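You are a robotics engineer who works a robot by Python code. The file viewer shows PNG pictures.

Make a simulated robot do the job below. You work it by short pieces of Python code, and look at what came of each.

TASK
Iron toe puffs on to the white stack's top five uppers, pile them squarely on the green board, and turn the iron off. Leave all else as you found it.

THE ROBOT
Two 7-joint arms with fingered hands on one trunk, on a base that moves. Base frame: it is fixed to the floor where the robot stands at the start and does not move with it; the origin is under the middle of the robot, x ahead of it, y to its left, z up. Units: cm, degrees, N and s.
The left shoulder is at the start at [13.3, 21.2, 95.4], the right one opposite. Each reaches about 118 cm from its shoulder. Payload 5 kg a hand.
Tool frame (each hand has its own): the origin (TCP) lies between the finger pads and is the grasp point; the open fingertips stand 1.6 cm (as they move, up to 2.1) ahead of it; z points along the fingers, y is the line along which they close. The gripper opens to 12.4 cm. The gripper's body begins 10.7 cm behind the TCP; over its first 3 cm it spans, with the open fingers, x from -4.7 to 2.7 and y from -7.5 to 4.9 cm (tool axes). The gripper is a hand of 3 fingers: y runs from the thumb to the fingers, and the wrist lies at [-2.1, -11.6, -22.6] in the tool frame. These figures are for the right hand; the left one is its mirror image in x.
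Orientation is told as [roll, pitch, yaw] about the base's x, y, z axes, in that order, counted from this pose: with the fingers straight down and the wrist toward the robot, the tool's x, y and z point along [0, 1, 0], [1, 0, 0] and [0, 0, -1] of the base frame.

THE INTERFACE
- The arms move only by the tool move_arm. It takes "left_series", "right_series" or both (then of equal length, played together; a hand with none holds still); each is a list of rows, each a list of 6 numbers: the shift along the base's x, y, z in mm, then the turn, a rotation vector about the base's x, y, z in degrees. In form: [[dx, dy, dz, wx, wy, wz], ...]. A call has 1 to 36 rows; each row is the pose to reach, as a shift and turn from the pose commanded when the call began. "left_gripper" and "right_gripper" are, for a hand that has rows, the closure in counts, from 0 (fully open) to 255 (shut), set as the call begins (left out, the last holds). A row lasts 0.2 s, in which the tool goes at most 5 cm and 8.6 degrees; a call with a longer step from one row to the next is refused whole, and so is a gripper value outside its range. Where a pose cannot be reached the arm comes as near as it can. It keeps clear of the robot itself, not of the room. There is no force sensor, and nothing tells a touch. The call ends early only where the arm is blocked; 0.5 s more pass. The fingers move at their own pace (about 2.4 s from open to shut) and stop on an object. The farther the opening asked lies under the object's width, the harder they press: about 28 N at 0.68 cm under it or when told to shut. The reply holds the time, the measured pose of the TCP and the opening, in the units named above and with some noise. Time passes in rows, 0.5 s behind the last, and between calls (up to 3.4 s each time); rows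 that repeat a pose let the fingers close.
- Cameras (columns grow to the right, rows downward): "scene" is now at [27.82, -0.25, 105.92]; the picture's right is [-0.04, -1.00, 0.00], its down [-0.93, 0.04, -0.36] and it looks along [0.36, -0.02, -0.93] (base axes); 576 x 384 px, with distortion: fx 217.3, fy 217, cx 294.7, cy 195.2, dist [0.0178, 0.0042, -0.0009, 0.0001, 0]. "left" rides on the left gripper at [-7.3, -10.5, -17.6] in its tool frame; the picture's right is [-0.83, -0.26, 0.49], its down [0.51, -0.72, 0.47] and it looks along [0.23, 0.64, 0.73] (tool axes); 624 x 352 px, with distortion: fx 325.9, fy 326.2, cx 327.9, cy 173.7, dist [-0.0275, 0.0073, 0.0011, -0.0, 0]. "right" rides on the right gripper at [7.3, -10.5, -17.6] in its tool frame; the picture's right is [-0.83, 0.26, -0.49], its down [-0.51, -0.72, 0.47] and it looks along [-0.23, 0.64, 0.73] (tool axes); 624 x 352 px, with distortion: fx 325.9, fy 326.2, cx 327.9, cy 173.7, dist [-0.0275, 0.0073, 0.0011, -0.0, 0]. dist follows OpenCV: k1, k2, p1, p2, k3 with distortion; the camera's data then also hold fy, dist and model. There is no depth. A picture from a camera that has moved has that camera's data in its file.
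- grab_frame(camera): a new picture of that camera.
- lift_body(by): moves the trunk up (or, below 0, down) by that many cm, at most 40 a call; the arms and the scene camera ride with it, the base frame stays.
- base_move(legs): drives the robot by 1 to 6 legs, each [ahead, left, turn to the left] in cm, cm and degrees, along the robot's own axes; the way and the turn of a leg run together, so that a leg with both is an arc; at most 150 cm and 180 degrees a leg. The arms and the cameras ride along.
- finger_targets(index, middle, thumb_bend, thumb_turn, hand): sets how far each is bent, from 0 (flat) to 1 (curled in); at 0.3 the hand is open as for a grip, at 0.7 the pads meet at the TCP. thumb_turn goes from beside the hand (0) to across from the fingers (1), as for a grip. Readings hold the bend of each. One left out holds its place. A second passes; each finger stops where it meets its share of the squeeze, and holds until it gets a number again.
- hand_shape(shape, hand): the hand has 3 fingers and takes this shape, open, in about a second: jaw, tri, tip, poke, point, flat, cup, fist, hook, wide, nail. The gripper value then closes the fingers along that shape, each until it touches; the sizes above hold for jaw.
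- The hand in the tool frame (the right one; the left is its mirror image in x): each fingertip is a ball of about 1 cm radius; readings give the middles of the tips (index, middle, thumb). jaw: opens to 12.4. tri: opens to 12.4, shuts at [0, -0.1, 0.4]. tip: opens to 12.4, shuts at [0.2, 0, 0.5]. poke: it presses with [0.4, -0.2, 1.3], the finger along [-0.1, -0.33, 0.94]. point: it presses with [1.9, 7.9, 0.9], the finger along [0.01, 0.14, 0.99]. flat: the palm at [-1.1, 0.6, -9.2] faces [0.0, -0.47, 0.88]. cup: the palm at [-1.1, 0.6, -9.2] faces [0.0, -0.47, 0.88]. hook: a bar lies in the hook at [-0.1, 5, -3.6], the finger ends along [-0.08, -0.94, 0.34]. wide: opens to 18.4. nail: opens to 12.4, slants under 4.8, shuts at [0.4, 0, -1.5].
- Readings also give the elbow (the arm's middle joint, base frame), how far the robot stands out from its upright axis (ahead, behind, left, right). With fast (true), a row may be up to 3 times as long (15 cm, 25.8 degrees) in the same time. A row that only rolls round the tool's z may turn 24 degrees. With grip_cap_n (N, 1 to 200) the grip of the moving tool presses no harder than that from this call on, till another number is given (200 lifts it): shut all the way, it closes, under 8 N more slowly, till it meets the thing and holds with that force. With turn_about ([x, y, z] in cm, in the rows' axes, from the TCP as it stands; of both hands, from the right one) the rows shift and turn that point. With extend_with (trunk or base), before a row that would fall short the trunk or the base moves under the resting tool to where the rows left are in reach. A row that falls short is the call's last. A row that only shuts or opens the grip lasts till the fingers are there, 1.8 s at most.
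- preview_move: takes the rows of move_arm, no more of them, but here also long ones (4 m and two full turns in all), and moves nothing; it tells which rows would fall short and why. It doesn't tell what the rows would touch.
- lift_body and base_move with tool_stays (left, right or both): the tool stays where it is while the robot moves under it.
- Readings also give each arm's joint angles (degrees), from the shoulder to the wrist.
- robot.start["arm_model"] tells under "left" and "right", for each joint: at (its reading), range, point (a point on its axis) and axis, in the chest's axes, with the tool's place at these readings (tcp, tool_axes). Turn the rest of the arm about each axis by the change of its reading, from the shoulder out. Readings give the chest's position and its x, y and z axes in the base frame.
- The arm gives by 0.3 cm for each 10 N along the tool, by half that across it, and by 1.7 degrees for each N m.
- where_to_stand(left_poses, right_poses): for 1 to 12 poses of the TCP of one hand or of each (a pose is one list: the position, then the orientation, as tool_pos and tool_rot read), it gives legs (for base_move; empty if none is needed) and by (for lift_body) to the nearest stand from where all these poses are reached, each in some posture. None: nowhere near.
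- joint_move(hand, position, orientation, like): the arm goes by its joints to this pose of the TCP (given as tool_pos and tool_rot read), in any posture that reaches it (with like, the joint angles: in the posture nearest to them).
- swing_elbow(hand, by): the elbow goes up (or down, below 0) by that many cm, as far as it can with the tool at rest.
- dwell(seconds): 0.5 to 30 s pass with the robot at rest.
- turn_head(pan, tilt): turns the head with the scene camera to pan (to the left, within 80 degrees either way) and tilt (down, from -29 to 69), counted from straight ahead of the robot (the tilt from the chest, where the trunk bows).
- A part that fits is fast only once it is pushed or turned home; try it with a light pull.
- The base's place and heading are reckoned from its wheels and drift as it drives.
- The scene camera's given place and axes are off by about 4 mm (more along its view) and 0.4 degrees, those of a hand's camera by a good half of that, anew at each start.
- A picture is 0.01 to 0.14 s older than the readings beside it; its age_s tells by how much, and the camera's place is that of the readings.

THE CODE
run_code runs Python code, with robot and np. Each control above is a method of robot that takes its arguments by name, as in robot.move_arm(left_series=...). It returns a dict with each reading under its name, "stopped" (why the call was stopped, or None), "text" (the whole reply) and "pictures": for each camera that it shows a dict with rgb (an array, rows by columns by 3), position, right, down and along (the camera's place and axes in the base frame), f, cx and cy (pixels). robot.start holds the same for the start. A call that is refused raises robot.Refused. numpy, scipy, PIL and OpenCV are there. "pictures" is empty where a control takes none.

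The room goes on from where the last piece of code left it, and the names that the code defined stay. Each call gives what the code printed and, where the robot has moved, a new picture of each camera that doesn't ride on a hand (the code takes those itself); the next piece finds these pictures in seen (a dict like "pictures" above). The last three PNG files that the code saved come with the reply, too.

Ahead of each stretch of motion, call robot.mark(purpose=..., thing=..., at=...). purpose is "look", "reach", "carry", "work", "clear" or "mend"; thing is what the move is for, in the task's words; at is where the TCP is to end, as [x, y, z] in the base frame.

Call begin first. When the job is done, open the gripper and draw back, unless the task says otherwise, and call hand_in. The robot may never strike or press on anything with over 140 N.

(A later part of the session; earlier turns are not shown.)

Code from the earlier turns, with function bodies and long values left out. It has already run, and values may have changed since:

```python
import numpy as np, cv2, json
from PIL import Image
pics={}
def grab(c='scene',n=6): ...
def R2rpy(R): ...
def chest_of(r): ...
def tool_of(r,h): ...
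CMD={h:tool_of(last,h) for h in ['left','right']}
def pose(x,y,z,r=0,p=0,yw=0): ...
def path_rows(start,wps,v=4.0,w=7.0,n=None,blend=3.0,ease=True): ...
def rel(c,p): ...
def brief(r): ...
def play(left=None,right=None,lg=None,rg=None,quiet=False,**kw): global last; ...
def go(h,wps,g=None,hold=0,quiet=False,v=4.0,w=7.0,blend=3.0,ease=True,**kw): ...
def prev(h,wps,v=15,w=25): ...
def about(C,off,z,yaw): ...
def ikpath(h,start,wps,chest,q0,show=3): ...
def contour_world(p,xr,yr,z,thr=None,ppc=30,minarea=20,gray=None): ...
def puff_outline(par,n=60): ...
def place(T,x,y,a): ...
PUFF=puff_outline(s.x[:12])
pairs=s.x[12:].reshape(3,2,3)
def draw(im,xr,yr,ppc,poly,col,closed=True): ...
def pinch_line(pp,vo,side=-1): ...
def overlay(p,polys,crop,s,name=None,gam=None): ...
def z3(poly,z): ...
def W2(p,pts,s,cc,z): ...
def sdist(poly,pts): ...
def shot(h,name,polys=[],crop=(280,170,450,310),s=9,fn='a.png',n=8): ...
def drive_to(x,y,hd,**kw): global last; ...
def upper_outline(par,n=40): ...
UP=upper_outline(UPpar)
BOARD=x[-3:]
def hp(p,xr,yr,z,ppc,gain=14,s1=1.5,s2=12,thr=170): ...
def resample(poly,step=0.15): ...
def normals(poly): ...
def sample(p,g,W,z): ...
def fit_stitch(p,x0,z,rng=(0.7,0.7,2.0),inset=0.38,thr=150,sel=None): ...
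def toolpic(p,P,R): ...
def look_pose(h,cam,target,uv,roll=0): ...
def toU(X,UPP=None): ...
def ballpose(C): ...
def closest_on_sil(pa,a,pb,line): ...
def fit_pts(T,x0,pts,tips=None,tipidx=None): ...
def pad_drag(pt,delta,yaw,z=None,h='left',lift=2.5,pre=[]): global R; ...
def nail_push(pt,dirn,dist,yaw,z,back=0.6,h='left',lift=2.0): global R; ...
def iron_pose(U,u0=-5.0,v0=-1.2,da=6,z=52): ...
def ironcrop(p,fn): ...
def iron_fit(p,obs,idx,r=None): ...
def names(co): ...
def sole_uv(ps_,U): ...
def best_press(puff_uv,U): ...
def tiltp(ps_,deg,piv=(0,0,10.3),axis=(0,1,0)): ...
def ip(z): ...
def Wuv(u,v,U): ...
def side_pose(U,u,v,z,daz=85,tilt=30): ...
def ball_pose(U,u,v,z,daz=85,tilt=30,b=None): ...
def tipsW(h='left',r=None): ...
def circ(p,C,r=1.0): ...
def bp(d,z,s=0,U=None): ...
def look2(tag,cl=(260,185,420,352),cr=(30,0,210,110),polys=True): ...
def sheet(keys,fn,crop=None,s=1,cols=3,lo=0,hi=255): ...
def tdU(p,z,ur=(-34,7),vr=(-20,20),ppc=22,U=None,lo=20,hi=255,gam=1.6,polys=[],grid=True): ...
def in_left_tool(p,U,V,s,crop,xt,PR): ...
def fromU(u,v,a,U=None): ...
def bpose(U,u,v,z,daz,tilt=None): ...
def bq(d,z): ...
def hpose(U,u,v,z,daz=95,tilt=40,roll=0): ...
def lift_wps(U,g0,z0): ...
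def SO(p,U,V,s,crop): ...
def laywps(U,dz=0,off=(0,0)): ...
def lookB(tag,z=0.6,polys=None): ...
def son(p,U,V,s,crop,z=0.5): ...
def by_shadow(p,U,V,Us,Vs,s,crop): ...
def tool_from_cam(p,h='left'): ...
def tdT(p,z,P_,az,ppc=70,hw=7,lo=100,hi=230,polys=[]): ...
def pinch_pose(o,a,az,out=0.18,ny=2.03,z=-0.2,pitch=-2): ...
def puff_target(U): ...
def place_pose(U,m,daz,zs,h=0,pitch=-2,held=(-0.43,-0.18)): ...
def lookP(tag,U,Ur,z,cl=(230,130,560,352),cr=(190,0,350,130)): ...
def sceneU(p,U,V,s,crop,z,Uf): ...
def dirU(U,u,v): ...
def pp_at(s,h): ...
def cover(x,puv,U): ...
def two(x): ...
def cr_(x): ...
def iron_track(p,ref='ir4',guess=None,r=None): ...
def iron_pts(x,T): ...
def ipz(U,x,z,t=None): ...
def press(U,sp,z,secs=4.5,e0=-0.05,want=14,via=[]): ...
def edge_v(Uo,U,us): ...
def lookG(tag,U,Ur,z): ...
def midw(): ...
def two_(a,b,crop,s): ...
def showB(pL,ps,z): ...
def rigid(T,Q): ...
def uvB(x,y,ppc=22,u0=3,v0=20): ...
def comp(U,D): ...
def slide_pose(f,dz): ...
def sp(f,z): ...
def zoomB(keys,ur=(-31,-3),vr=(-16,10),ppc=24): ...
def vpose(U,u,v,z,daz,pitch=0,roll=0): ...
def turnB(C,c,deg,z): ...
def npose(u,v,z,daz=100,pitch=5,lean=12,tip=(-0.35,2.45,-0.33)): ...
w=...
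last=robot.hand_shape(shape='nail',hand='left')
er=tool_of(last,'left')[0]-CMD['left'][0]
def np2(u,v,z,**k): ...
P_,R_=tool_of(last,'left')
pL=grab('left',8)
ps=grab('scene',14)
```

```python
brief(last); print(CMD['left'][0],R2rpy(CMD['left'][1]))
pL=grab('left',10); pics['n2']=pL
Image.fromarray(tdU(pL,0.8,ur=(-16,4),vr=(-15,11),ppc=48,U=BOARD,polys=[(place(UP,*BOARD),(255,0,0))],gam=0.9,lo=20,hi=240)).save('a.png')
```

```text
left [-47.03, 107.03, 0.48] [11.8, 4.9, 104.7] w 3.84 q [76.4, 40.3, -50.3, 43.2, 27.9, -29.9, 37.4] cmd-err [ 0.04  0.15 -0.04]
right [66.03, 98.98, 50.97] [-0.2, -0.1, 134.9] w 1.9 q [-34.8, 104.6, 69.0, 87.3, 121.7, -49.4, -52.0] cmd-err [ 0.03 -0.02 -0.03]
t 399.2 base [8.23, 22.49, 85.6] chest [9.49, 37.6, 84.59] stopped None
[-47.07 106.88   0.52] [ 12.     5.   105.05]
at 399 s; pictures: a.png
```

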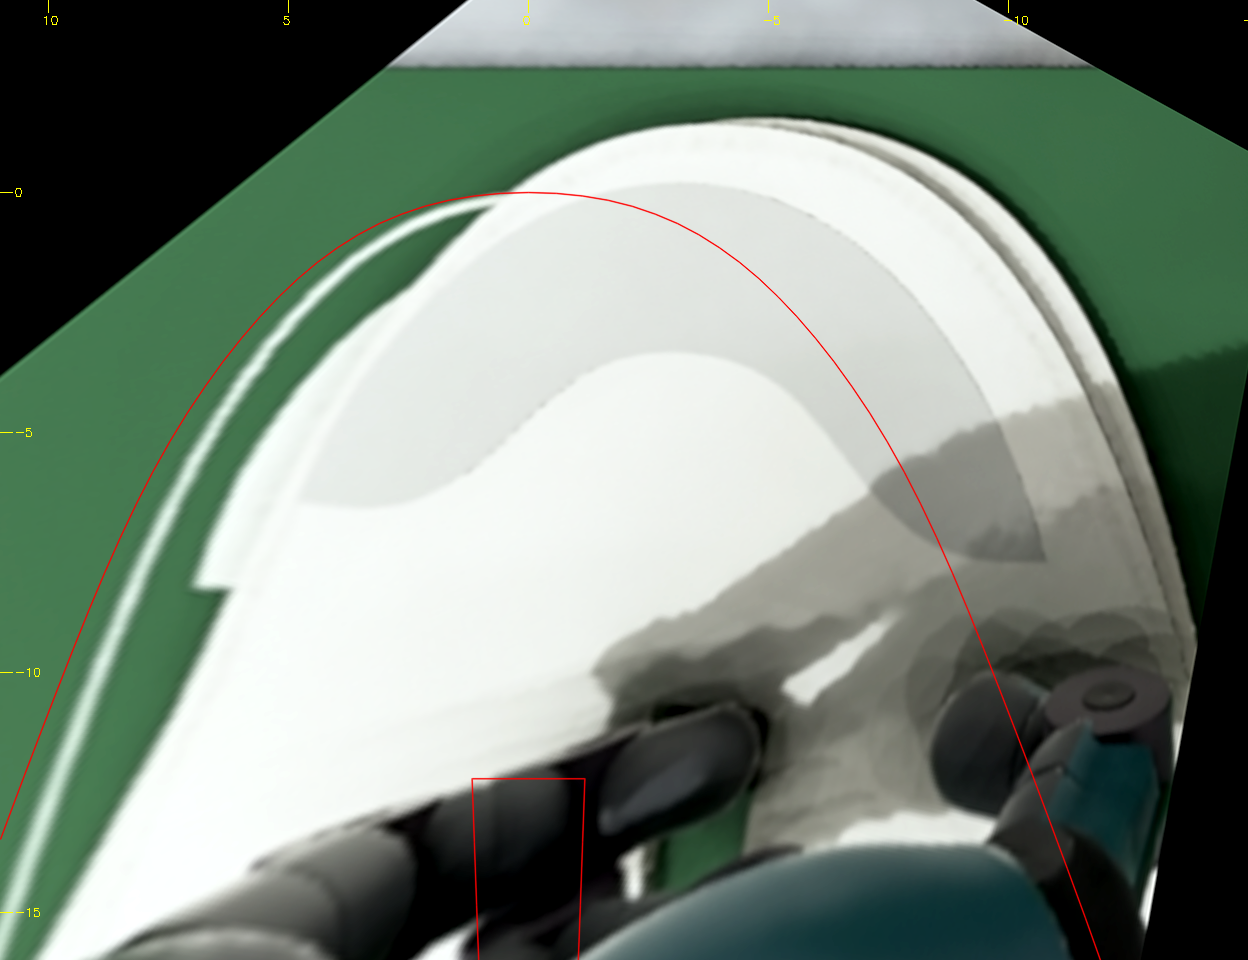

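```python
TH=(-0.3,-2.5,-0.35)
def tpose(u,v,z,daz=112): P_,R_=npose(u,v,z,daz=daz,pitch=-9,lean=4,tip=TH); return P_-er*[1,1,0.7],R_
NOW1=comp(BOARD,np.array([1.5,-5.1,-7.6]))
ve=edge_v(BOARD,BOARD,[-5.2])[0]; E0=toU(Wuv(-5.2,ve,NOW1),BOARD)[:2]; Et=np.array([-5.2,ve]); print(E0,Et)
nE=np.array([-0.42,0.91]); St=E0-nE*1.1
w=[np2(-11.5,-4.3,0.6),np2(-11.3,-4.3,2.8),tpose(*St,2.6),tpose(*St,0.22)]
print(prev('left',w+[tpose(*E0,0.2),tpose(*Et,0.2)]))
robot.mark(purpose='mend',thing='uppers 1 and 2 (push back on to the outline)',at=[float(v) for v in np.round(tpose(*Et,0.2)[0],1)])
rows=path_rows(CMD['left'],w[:3],v=1.5,w=4,blend=0.5); rows+=path_rows(rows[-1],w[3:],v=0.9)
play(left=rows); P_,R_=tool_of(last,'left'); print(last['left_fingertips'],np.round(toU(P_+R_@TH,BOARD),2))
pL=grab('left',8); pics['n3']=pL
Image.fromarray(tdU(pL,0.7,ur=(-16,4),vr=(-17,9),ppc=48,U=BOARD,polys=[(place(UP,*BOARD),(255,0,0)),(place(UP,*NOW1),(0,0,255))],gam=0.9,lo=20,hi=240)).save('a.png')
```

```text
[ -4.64 -11.82] [-5.2  -7.48]
2 rows: every row is in reach
left [-40.94, 104.19, 0.32] [4.1, -8.9, 117.2] w 3.95 q [61.0, 38.9, -36.7, 60.7, -10.1, -35.4, 79.3] cmd-err [-0.04  0.09 -0.1 ]
right [66.02, 98.98, 50.98] [-0.2, -0.1, 134.9] w 1.9 q [-34.8, 104.6, 69.0, 87.3, 121.7, -49.4, -52.0] cmd-err [ 0.02 -0.02 -0.02]
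t 402.5 base [8.23, 22.49, 85.6] chest [9.49, 37.6, 84.59] stopped None
[[-0.37, 2.93, -1.48], [1.29, -0.44, -5.69], [-0.3, -2.99, -1.56]] [ -4.14 -12.79   0.26]
at 402 s; pictures: scene, a.png
```

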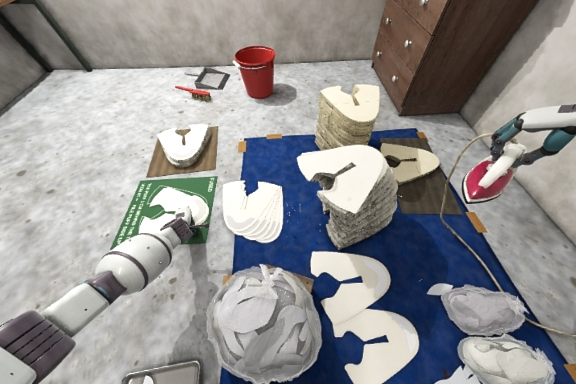

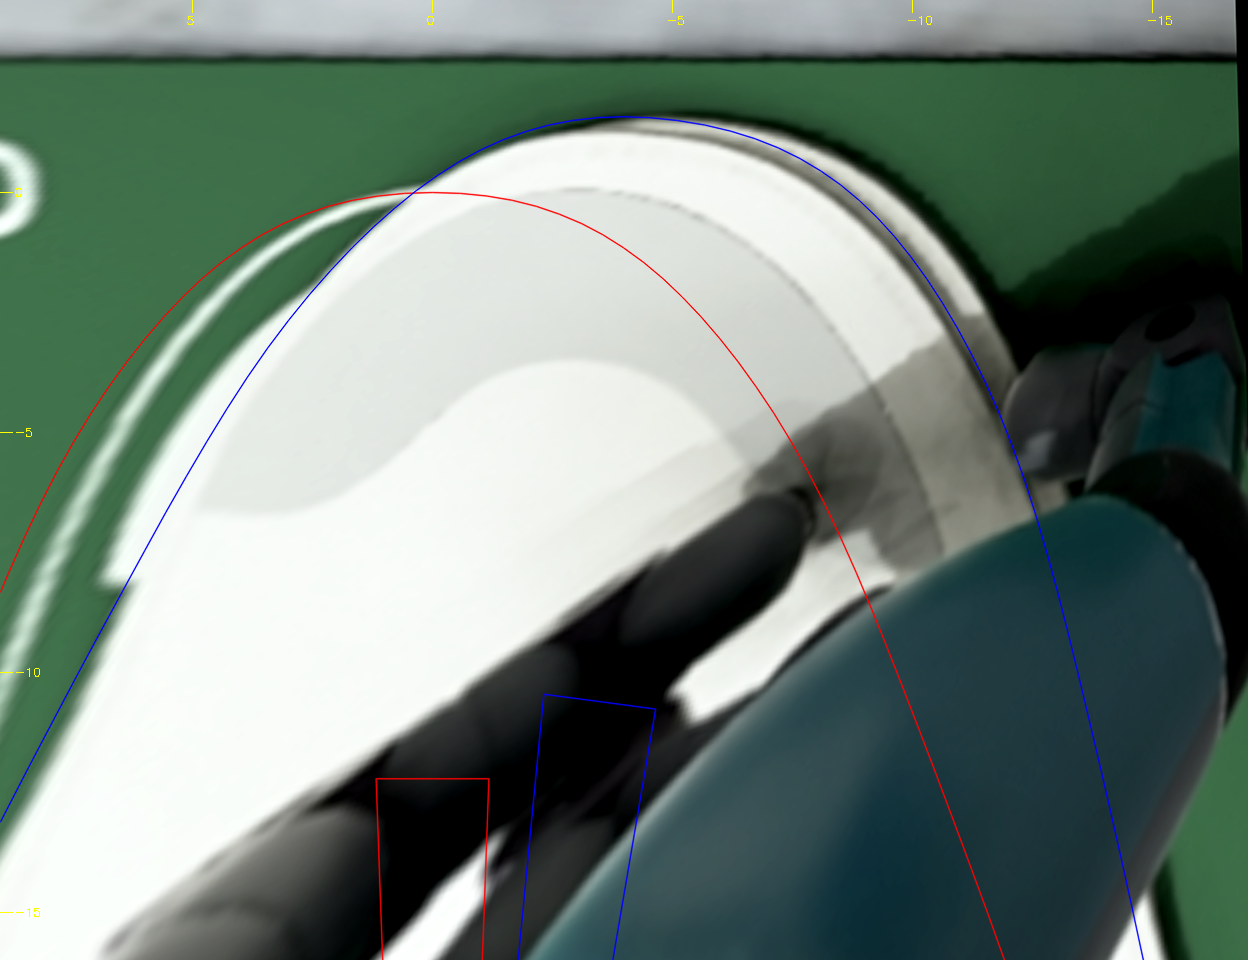

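```python
go('left',[tpose(-4.4,-12.1,0.18),tpose(-4.85,-9.7,0.18)],v=0.5,blend=0.2); P_,R_=tool_of(last,'left'); print(last['left_fingertips'],np.round(toU(P_+R_@TH,BOARD),2))
pL=grab('left',8); pics['n4']=pL; ps=grab('scene',14); pics['sn4']=ps
showB(pL,ps,0.75); overlay(pL,[],(200,0,624,352),2.8,'b.png',gam=1.2)
```

```text
left [-41.81, 107.34, 0.41] [4.1, -8.9, 117.2] w 4.03 q [65.3, 37.0, -37.3, 54.3, -8.3, -32.6, 76.4] cmd-err [0.03 0.19 0.03]
right [66.02, 98.99, 50.98] [-0.2, -0.1, 134.9] w 1.9 q [-34.8, 104.6, 69.0, 87.3, 121.7, -49.4, -52.0] cmd-err [ 0.02 -0.01 -0.02]
t 404.3 base [8.23, 22.49, 85.6] chest [9.48, 37.61, 84.58] stopped None
[[-0.37, 2.93, -1.48], [1.29, -0.44, -5.69], [-0.33, -3.12, -1.62]] [-4.73 -9.58  0.35]
at 404 s; pictures: scene, a.png, b.png
```

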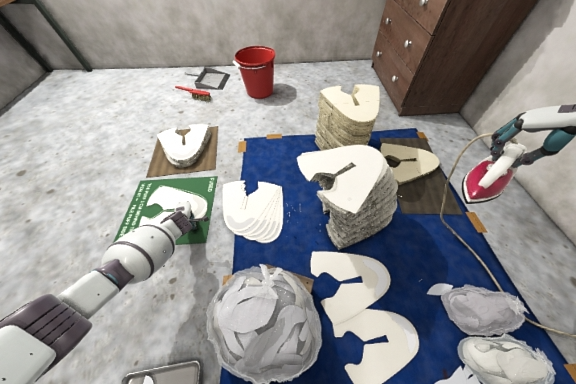

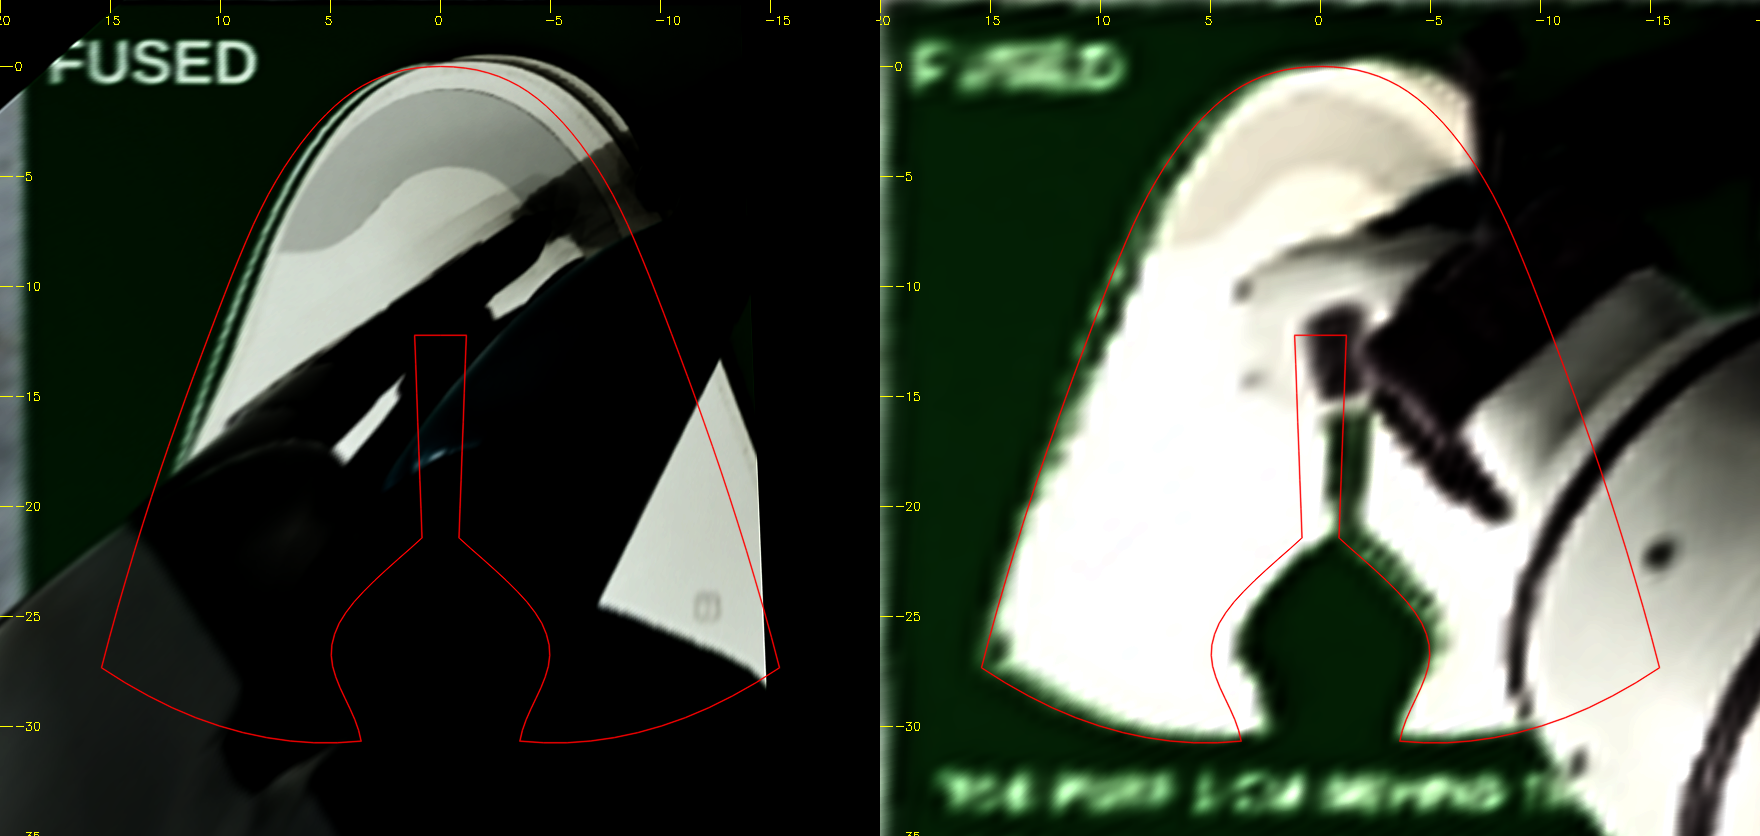

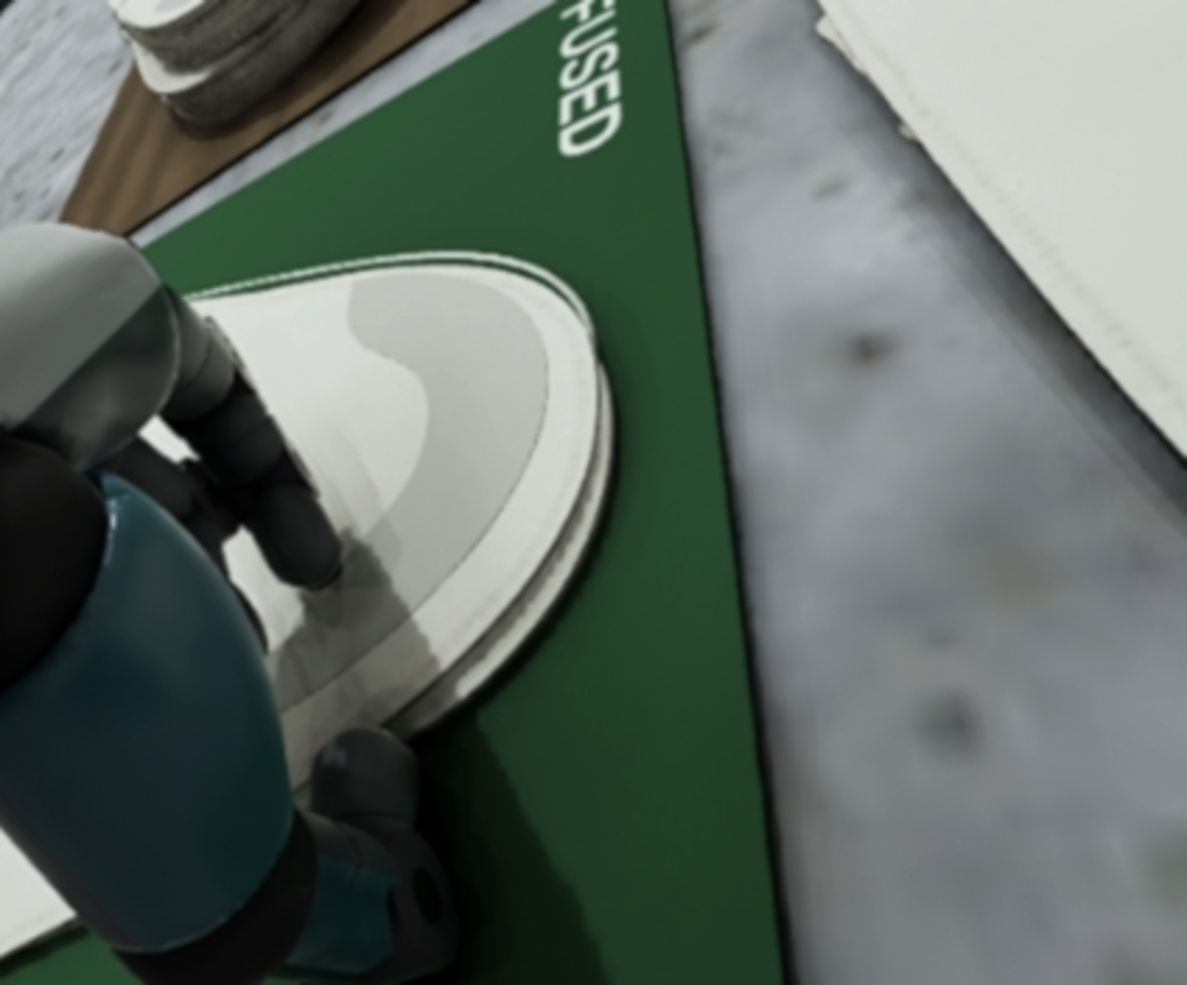

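```python
w=[tpose(-4.5,-10.6,0.5),tpose(-5,-11.5,3.5),tpose(-25.5,-19,7,104)]
print(prev('left',w))
go('left',w,v=2.6,w=4,blend=0.8)
pL=grab('left',10); pics['n5']=pL; ps=grab('scene',14); pics['sn5']=ps
showB(pL,ps,0.75); overlay(pL,[],(200,0,624,352),2.8,'b.png',gam=1.6)
```

```text
2 rows: every row is in reach
left [-61.39, 96.3, 7.12] [3.8, -9.2, 109.1] w 4.02 q [53.3, 58.9, -38.4, 61.7, 3.6, -14.2, 75.7] cmd-err [-0.11  0.05 -0.08]
right [66.02, 98.98, 50.97] [-0.2, -0.1, 134.9] w 1.92 q [-34.8, 104.6, 69.0, 87.3, 121.7, -49.4, -52.0] cmd-err [ 0.02 -0.02 -0.03]
t 407.1 base [8.23, 22.49, 85.6] chest [9.49, 37.61, 84.56] stopped None
at 407 s; pictures: scene, a.png, b.png
```

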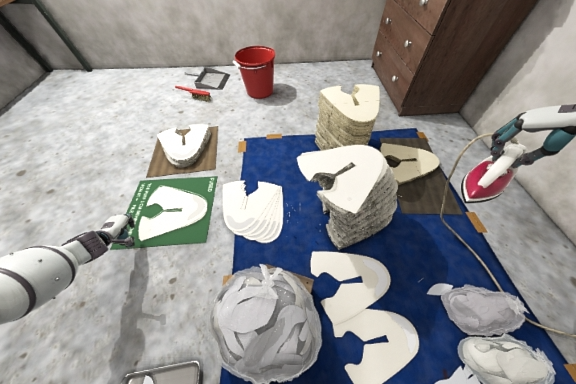

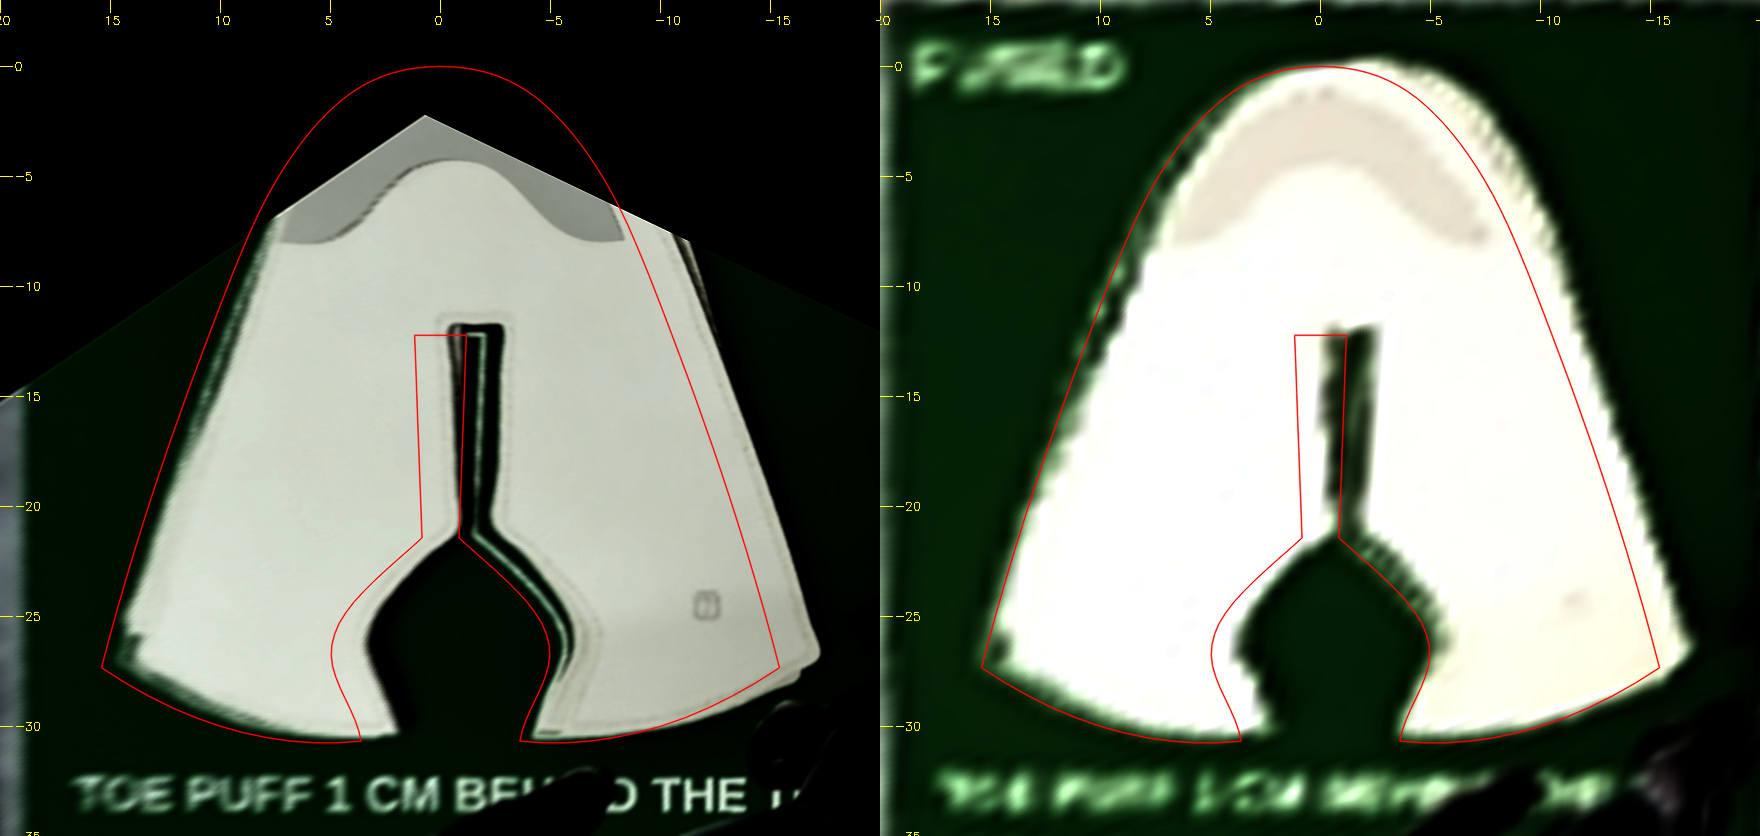

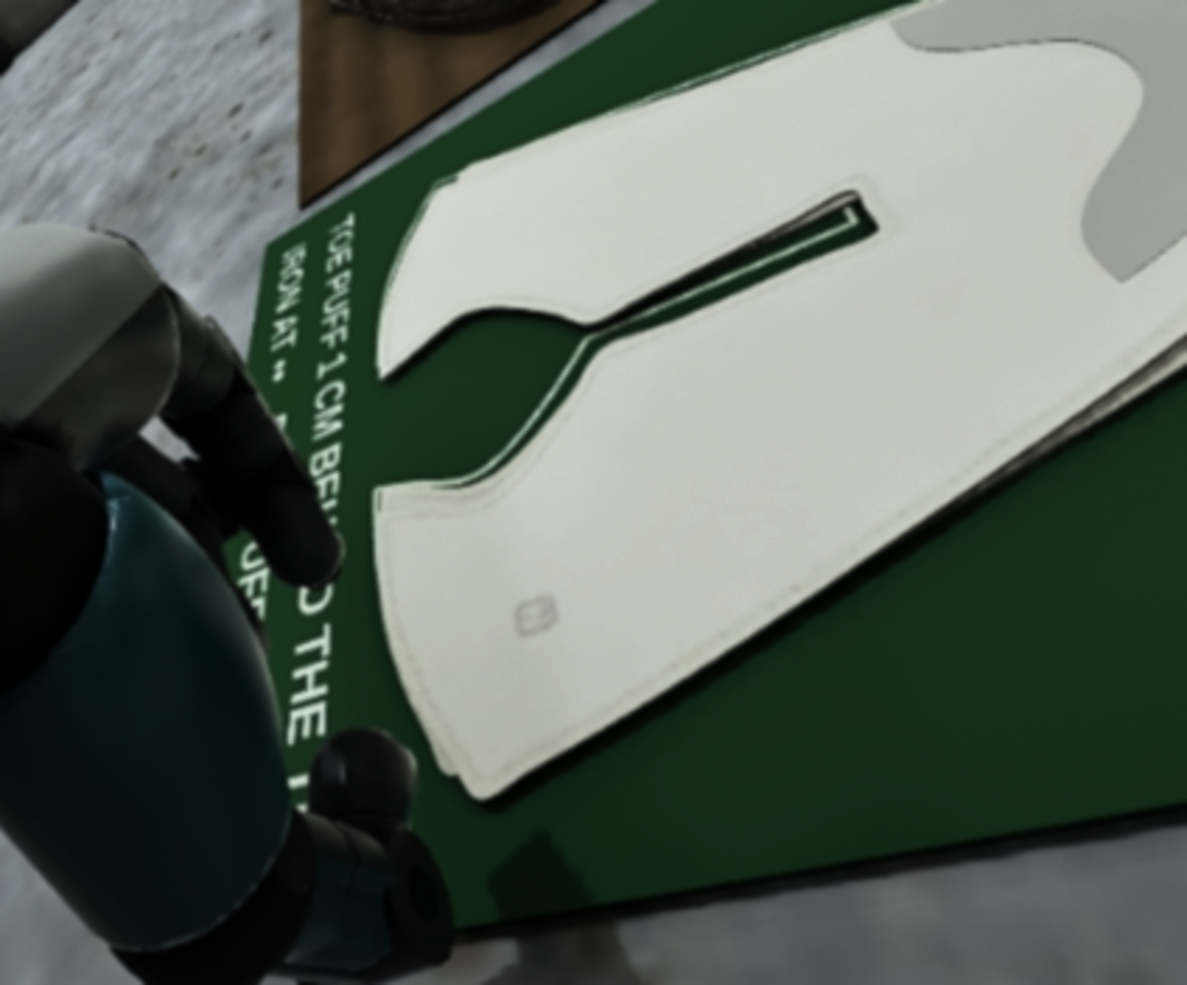

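```python
robot.mark(purpose='mend',thing='upper 2 (nudge its heel corner flush)',at=[float(v) for v in np.round(tpose(-25.8,-15.7,0.3,104)[0],1)])
rows=path_rows(CMD['left'],[tpose(-25.0,-18.0,1.5,104),tpose(-25.0,-17.8,0.3,104)],v=1.6,blend=0.3)
rows+=path_rows(rows[-1],[tpose(-25.8,-15.6,0.3,104)],v=0.55)
rows+=path_rows(rows[-1],[tpose(-25.5,-16.8,0.6,104),tpose(-25,-19.5,7,104)],v=1.8,blend=0.6)
play(left=rows)
pL=grab('left',10); pics['n6']=pL; ps=grab('scene',14); pics['sn6']=ps
showB(pL,ps,0.7); overlay(pL,[],(200,0,624,352),2.8,'b.png',gam=1.6)
```

```text
left [-60.82, 95.88, 7.04] [4.2, -9.2, 109.0] w 3.95 q [51.2, 58.4, -35.4, 63.2, 3.4, -15.4, 74.0] cmd-err [-0.08  0.08 -0.16]
right [66.03, 98.98, 50.97] [-0.2, -0.1, 134.9] w 1.87 q [-34.8, 104.6, 69.0, 87.3, 121.7, -49.4, -52.0] cmd-err [ 0.03 -0.02 -0.03]
t 411.4 base [8.23, 22.49, 85.6] chest [9.49, 37.61, 84.56] stopped None
at 411 s; pictures: scene, a.png, b.png
```

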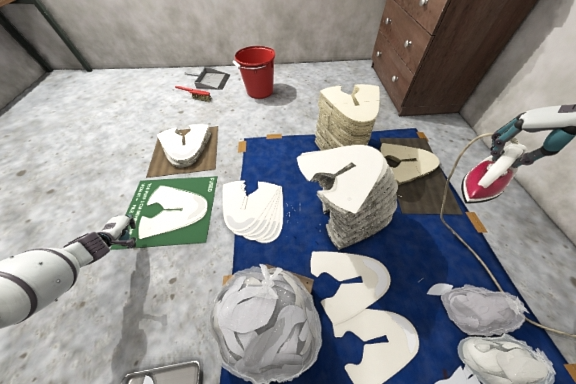

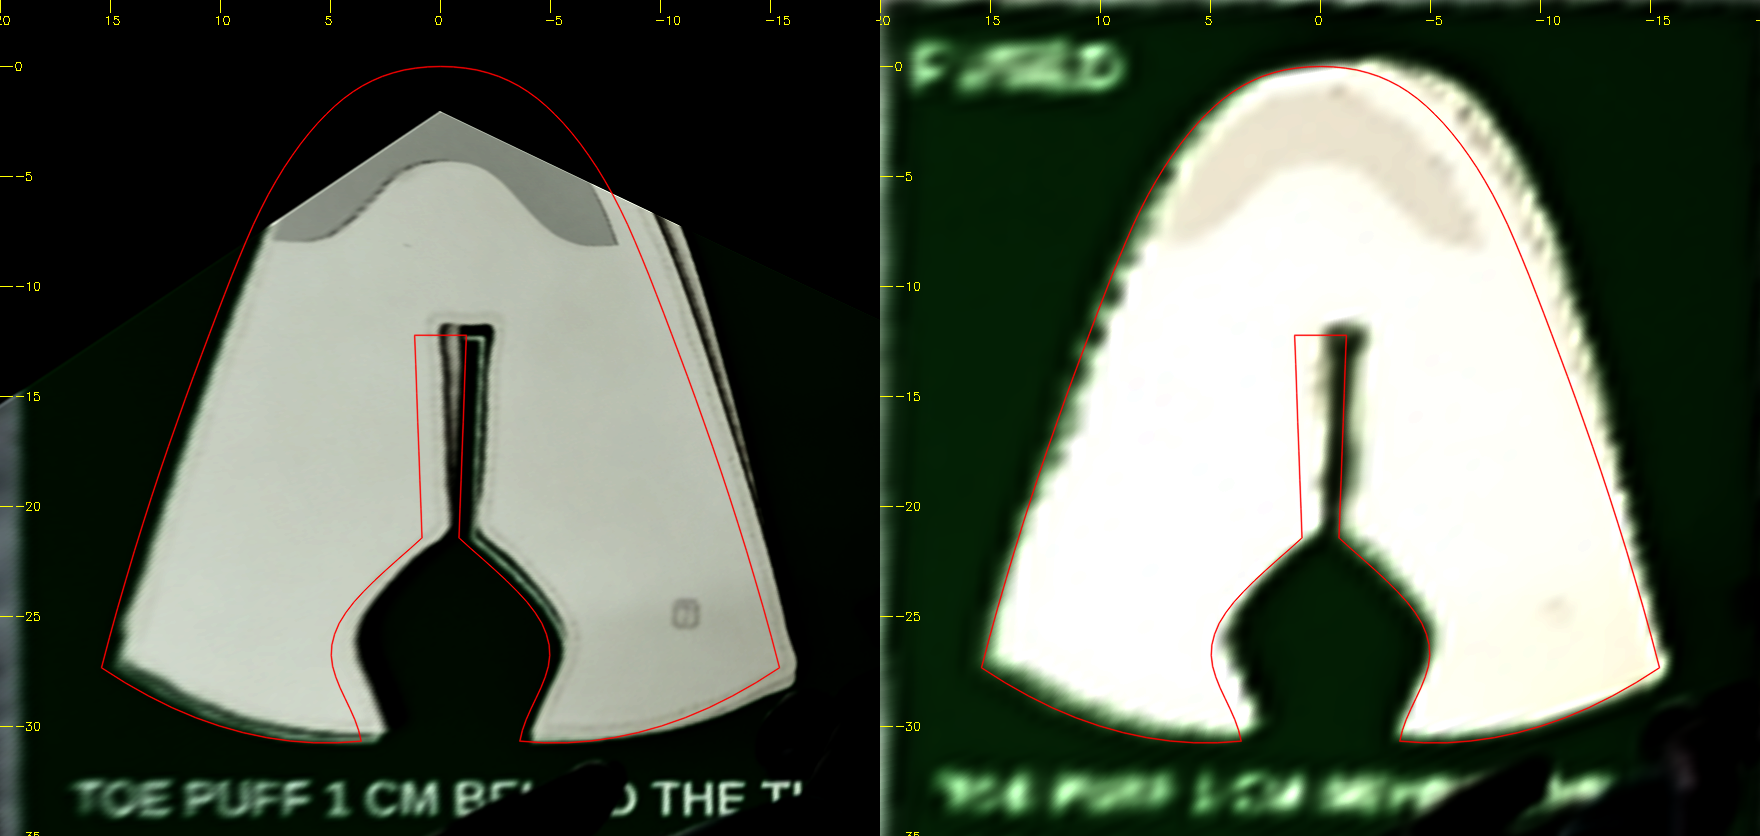

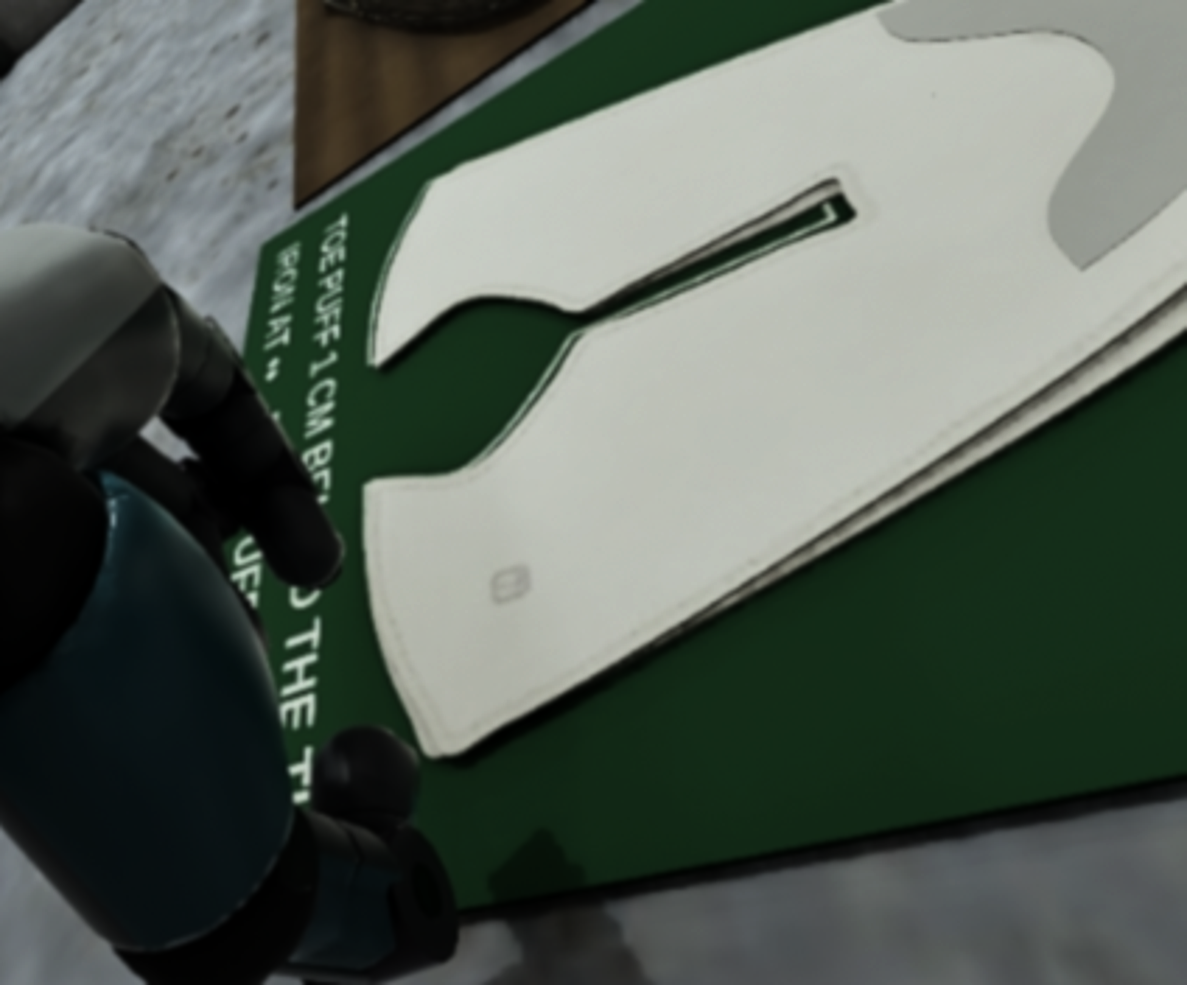

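```python
robot.mark(purpose='mend',thing='upper 2 (draw its toe flush)',at=[float(v) for v in np.round(np2(-12.7,-3.25,0.45)[0],1)])
rows=path_rows(CMD['left'],[np2(-13.2,-2.4,4.0),np2(-12.85,-1.7,1.6)],v=2.6,w=4,blend=1.0)
rows+=path_rows(rows[-1],[np2(-12.85,-1.7,0.47)],v=0.8)
rows+=path_rows(rows[-1],[np2(-12.65,-3.25,0.45)],v=0.45)
rows+=path_rows(rows[-1],[np2(-12.75,-2.6,0.65),np2(-12.8,-2.6,2.5),np2(-15,-8,8)],v=1.8,blend=0.4)
t=robot.preview_move(left_series=[rel(CMD['left'],p) for p in rows])['text']; print(len(rows),t[:200]); assert t.startswith('every')
play(left=rows)
pL=grab('left',10); pics['n7']=pL; ps=grab('scene',14); pics['sn7']=ps
showB(pL,ps,0.75); overlay(pL,[],(200,0,624,352),2.8,'b.png',gam=1.6)
```

```text
26 every row is in reach
left fingertips at the last pose, as now bent (base frame): [[-50.5, 106.6, 9.1], [-50.5, 103.5, 13.8], [-49.1, 100.8, 9.7]]
left [-50.44, 103.33, 8.03] [12.1, 4.9, 105.2] w 3.96 q [77.8, 56.0, -63.7, 63.3, 30.8, -34.6, 51.4] cmd-err [-0.02 -0.04 -0.07]
right [66.02, 98.98, 50.96] [-0.2, -0.1, 134.9] w 1.86 q [-34.8, 104.6, 69.0, 87.3, 121.8, -49.4, -52.0] cmd-err [ 0.02 -0.02 -0.04]
t 417.0 base [8.23, 22.49, 85.6] chest [9.49, 37.6, 84.61] stopped None
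at 417 s; pictures: scene, a.png, b.png
```

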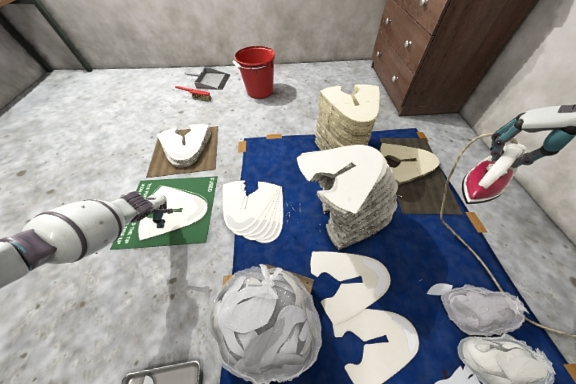

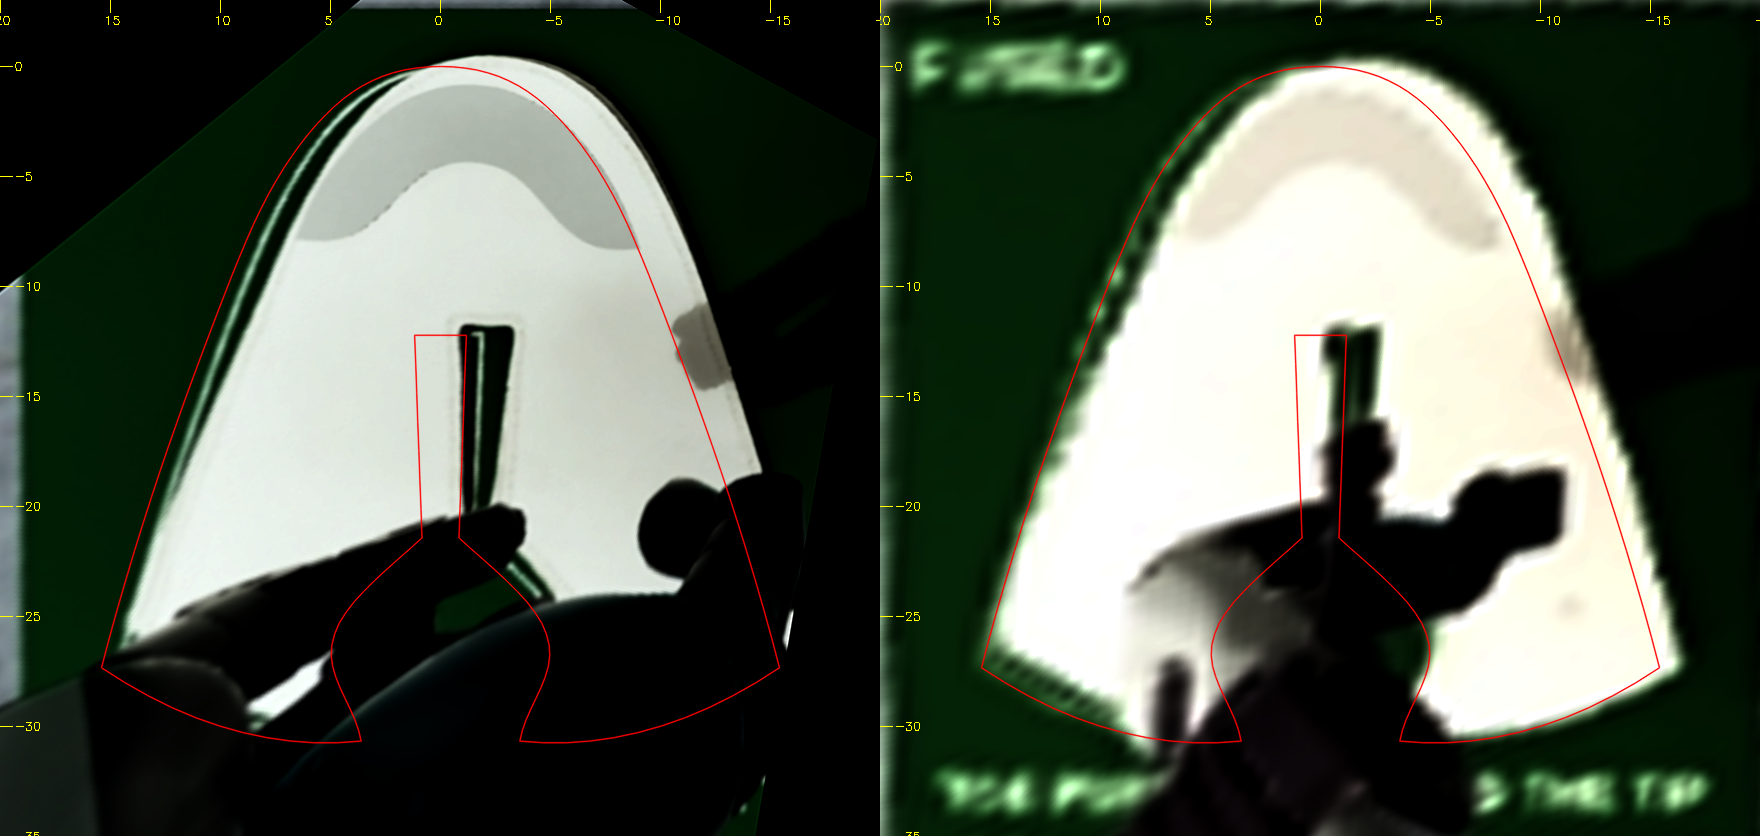

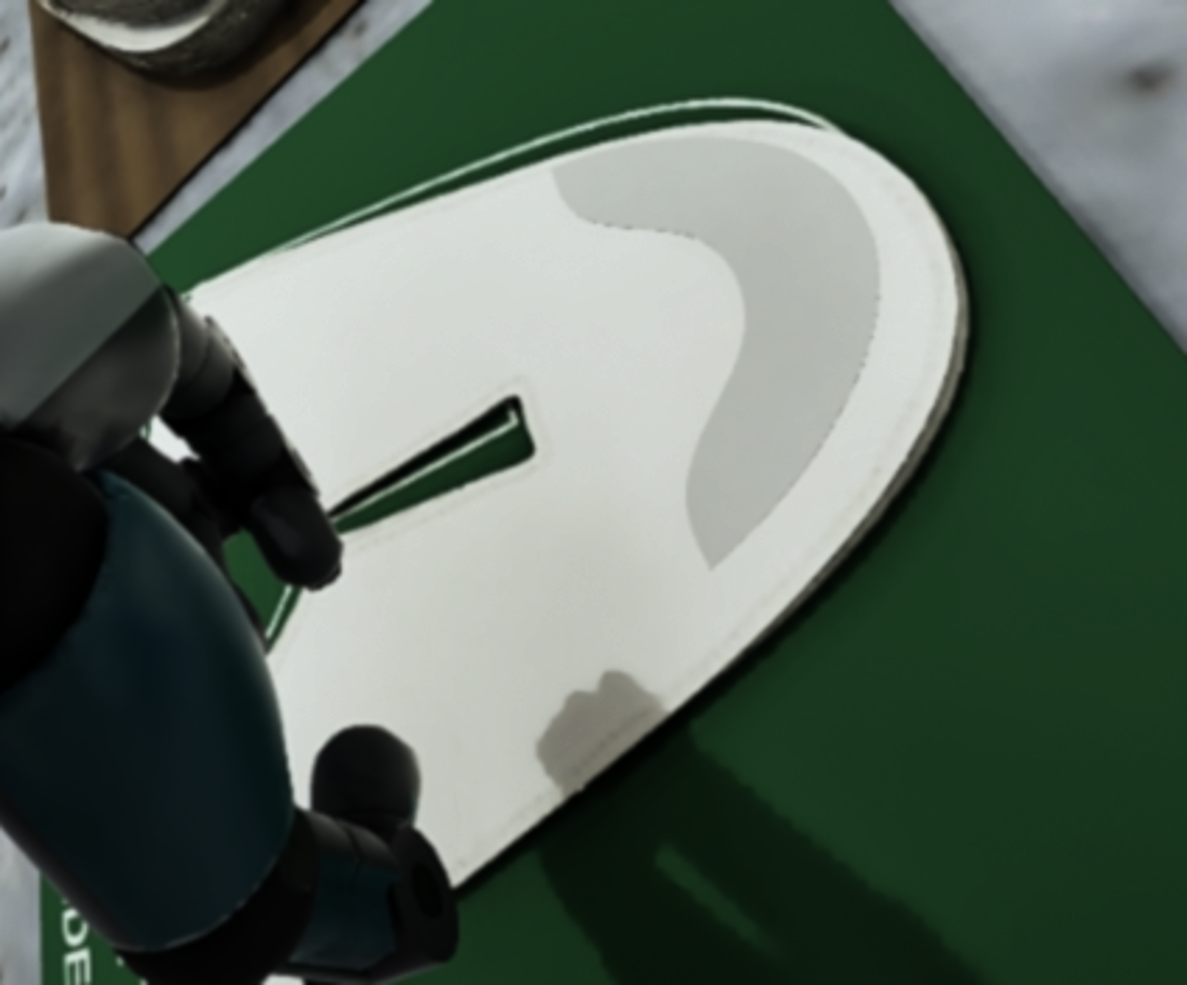

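```python
PILE=comp(BOARD,np.array([0.35,-1.55,-1.4])); print(PILE)
g3=np.array([-30.8,33.3,-79.]); o,a,az,w_=pinch_line(g3,3.0)
wps=[pose(-48,90,17,5,0,62),pose(-44,68,22,0,5,-12),pose(-38,47,16,0,3,-78),pose(-33.2,36.8,9,0,0,az)]
rows=path_rows(CMD['left'],wps,v=4.5,w=8,blend=6)
t=robot.preview_move(left_series=[rel(CMD['left'],p) for p in rows+[pinch_pose(o,a,az)]])['text']; print(len(rows),t[:400]); assert t.startswith('every')
robot.mark(purpose='reach',thing='toe puff 3',at=[float(v) for v in np.round(pinch_pose(o,a,az)[0],1)])
play(left=rows,lg=186)
pL=grab('left',12); pics['t3a']=pL
overlay(pL,[(z3(place(PUFF,*pp_),0.3),c_) for pp_,c_ in zip([g3,pairs[2][1]],[(0,0,255),(255,0,0)])],(200,60,624,352),3,'b.png')
TR=np.array([-32,33,-90.])
Image.fromarray(tdU(pL,0.3,ur=(-16,13),vr=(-14,14),ppc=36,U=TR,polys=[(place(PUFF,*g3),(0,0,255))],lo=40,hi=240,gam=1.3)).save('a.png')
```

```text
[-36.02 113.69   3.65]
29 left hand would fall short: row 25 (row 25: the arm would meet the robot's body; short by 1.4 cm and 160.0 degrees; another posture of the arm reaches the last pose; with extend_with the robot looks for a place from which the rows are in reach)
left fingertips at the last pose, as now bent (base frame): [[-34.5, 32.6, 1.3], [-31.8, 35.4, 5.4], [-32.5, 38.2, 1.2]]
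Traceback (most recent call last):
  File "code195", line 5, in <module>
    t=robot.preview_move(left_series=[rel(CMD['left'],p) for p in rows+[pinch_pose(o,a,az)]])['text']; print(len(rows),t[:400]); assert t.startswith('every')
                                                                                                                                        ~~~~~~~~~~~~^^^^^^^^^
AssertionError
at 417 s; pictures: scene
```

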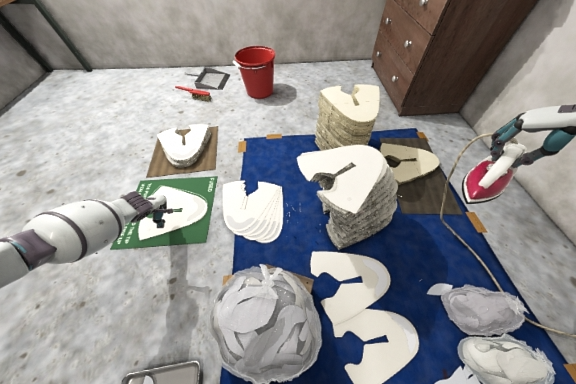

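```python
q0=np.array(last['left_joint angles']); ch=chest_of(last)
ikpath('left',CMD['left'],wps+[pinch_pose(o,a,az)],ch,q0,show=4)
cands={'A':[pose(-50,96,16,15,0,50),pose(-49,84,20,12,18,-25),pose(-45,68,20,0,22,-85),pose(-38,47,15,0,5,-103),pose(-33.2,36.8,9,0,0,az)],
'B':[pose(-50,96,16,25,0,40),pose(-49,88,20,25,30,-30),pose(-46,75,20,0,28,-90),pose(-38,47,15,0,5,-103),pose(-33.2,36.8,9,0,0,az)],
'C':[pose(-52,90,17,5,0,55),pose(-50,70,20,0,5,-25),pose(-44,50,15,0,3,-90),pose(-33.2,36.8,9,0,0,az)]}
for k,w in cands.items():
    rows=path_rows(CMD['left'],w,v=4.5,w=8,blend=6)
    t=robot.preview_move(left_series=[rel(CMD['left'],p) for p in rows[-35:]+[pinch_pose(o,a,az)]])['text']; print(k,len(rows),t.split('left fingertips')[0][:300])
```

```text
0 [-50. 101.  10.] [10.  5. 97.] [ 76.  61. -65.  70.  33. -29.  48.] err 0.0 0.0 dq 6 el [-51.  57.  61.]
4 [-48.  91.  16.] [ 5.  1. 66.] [ 104.   78. -110.   85.   47.    0.   28.] err 0.0 0.2 dq 29 el [-57.  55.  75.]
8 [-47.  82.  19.] [ 4.  3. 35.] [ 133.   82. -144.   90.   -9.   19.   60.] err 0.0 0.0 dq 14 el [-58.  53.  80.]
12 [-45.  72.  21.] [1. 5. 3.] [ 138.   88. -144.   97.  -43.   37.   64.] err 0.0 0.0 dq 7 el [-59.  48.  80.]
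16 [-42.  63.  20.] [ -0.   5. -29.] [ 135.   91. -144.  105.  -64.   47.   54.] err 0.0 0.0 dq 4 el [-59.  46.  80.]
20 [-40.  53.  18.] [ -0.   4. -60.] [ 125.   87. -144.  113.  -85.   48.   46.] err 0.0 0.0 dq 6 el [-59.  48.  79.]
24 [-36.  42.  13.] [ -0.   2. -92.] [ 108.   75. -144.  118. -115.   47.   54.] err 0.0 0.0 dq 8 el [-56.  55.  74.]
28 [-33.  35.  -0.] [  -0.   -2. -108.] [  89.   53. -142.  102. -125.   43.   61.] err 0.0 0.0 dq 8 el [-47.  61.  59.]
A 33 every row is in reach

B 36 every row is in reach

C 30 left hand would fall short: row 24, 25, 26, 27, 28, 29, 30, 31 (row 24: the arm would meet the robot's body; short by 0.2 cm and 31.0 degrees; another posture of the arm reaches the last pose; with extend_with the robot looks for a place from which the rows are in reach)
at 417 s; pictures: scene
```

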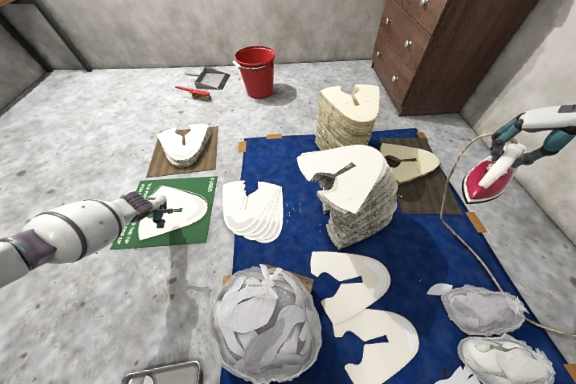

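```python
rows=path_rows(CMD['left'],cands['B'],v=4.5,w=8,blend=6)
robot.mark(purpose='reach',thing='toe puff 3',at=[float(v) for v in np.round(pinch_pose(o,a,az)[0],1)])
play(left=rows,lg=186)
pL=grab('left',12); pics['t3a']=pL
overlay(pL,[(z3(place(PUFF,*pp_),0.3),c_) for pp_,c_ in zip([g3,pairs[2][1]],[(0,0,255),(255,0,0)])],(200,60,624,352),3,'b.png')
TR=np.array([-32,33,-90.])
Image.fromarray(tdU(pL,0.3,ur=(-16,13),vr=(-14,14),ppc=36,U=TR,polys=[(place(PUFF,*g3),(0,0,255))],lo=40,hi=240,gam=1.3)).save('a.png')
```

```text
left [-33.26, 37.0, 8.92] [0.0, 0.0, -108.5] w 3.37 q [87.1, 68.4, -130.1, 116.7, -130.9, 55.3, 56.4] cmd-err [-0.06  0.2  -0.08]
right [66.02, 98.98, 50.98] [-0.2, -0.1, 134.9] w 1.86 q [-34.8, 104.6, 69.0, 87.3, 121.7, -49.4, -52.0] cmd-err [ 0.02 -0.02 -0.02]
t 424.7 base [8.23, 22.48, 85.6] chest [9.47, 37.6, 84.61] stopped None
at 425 s; pictures: scene, b.png, a.png
```

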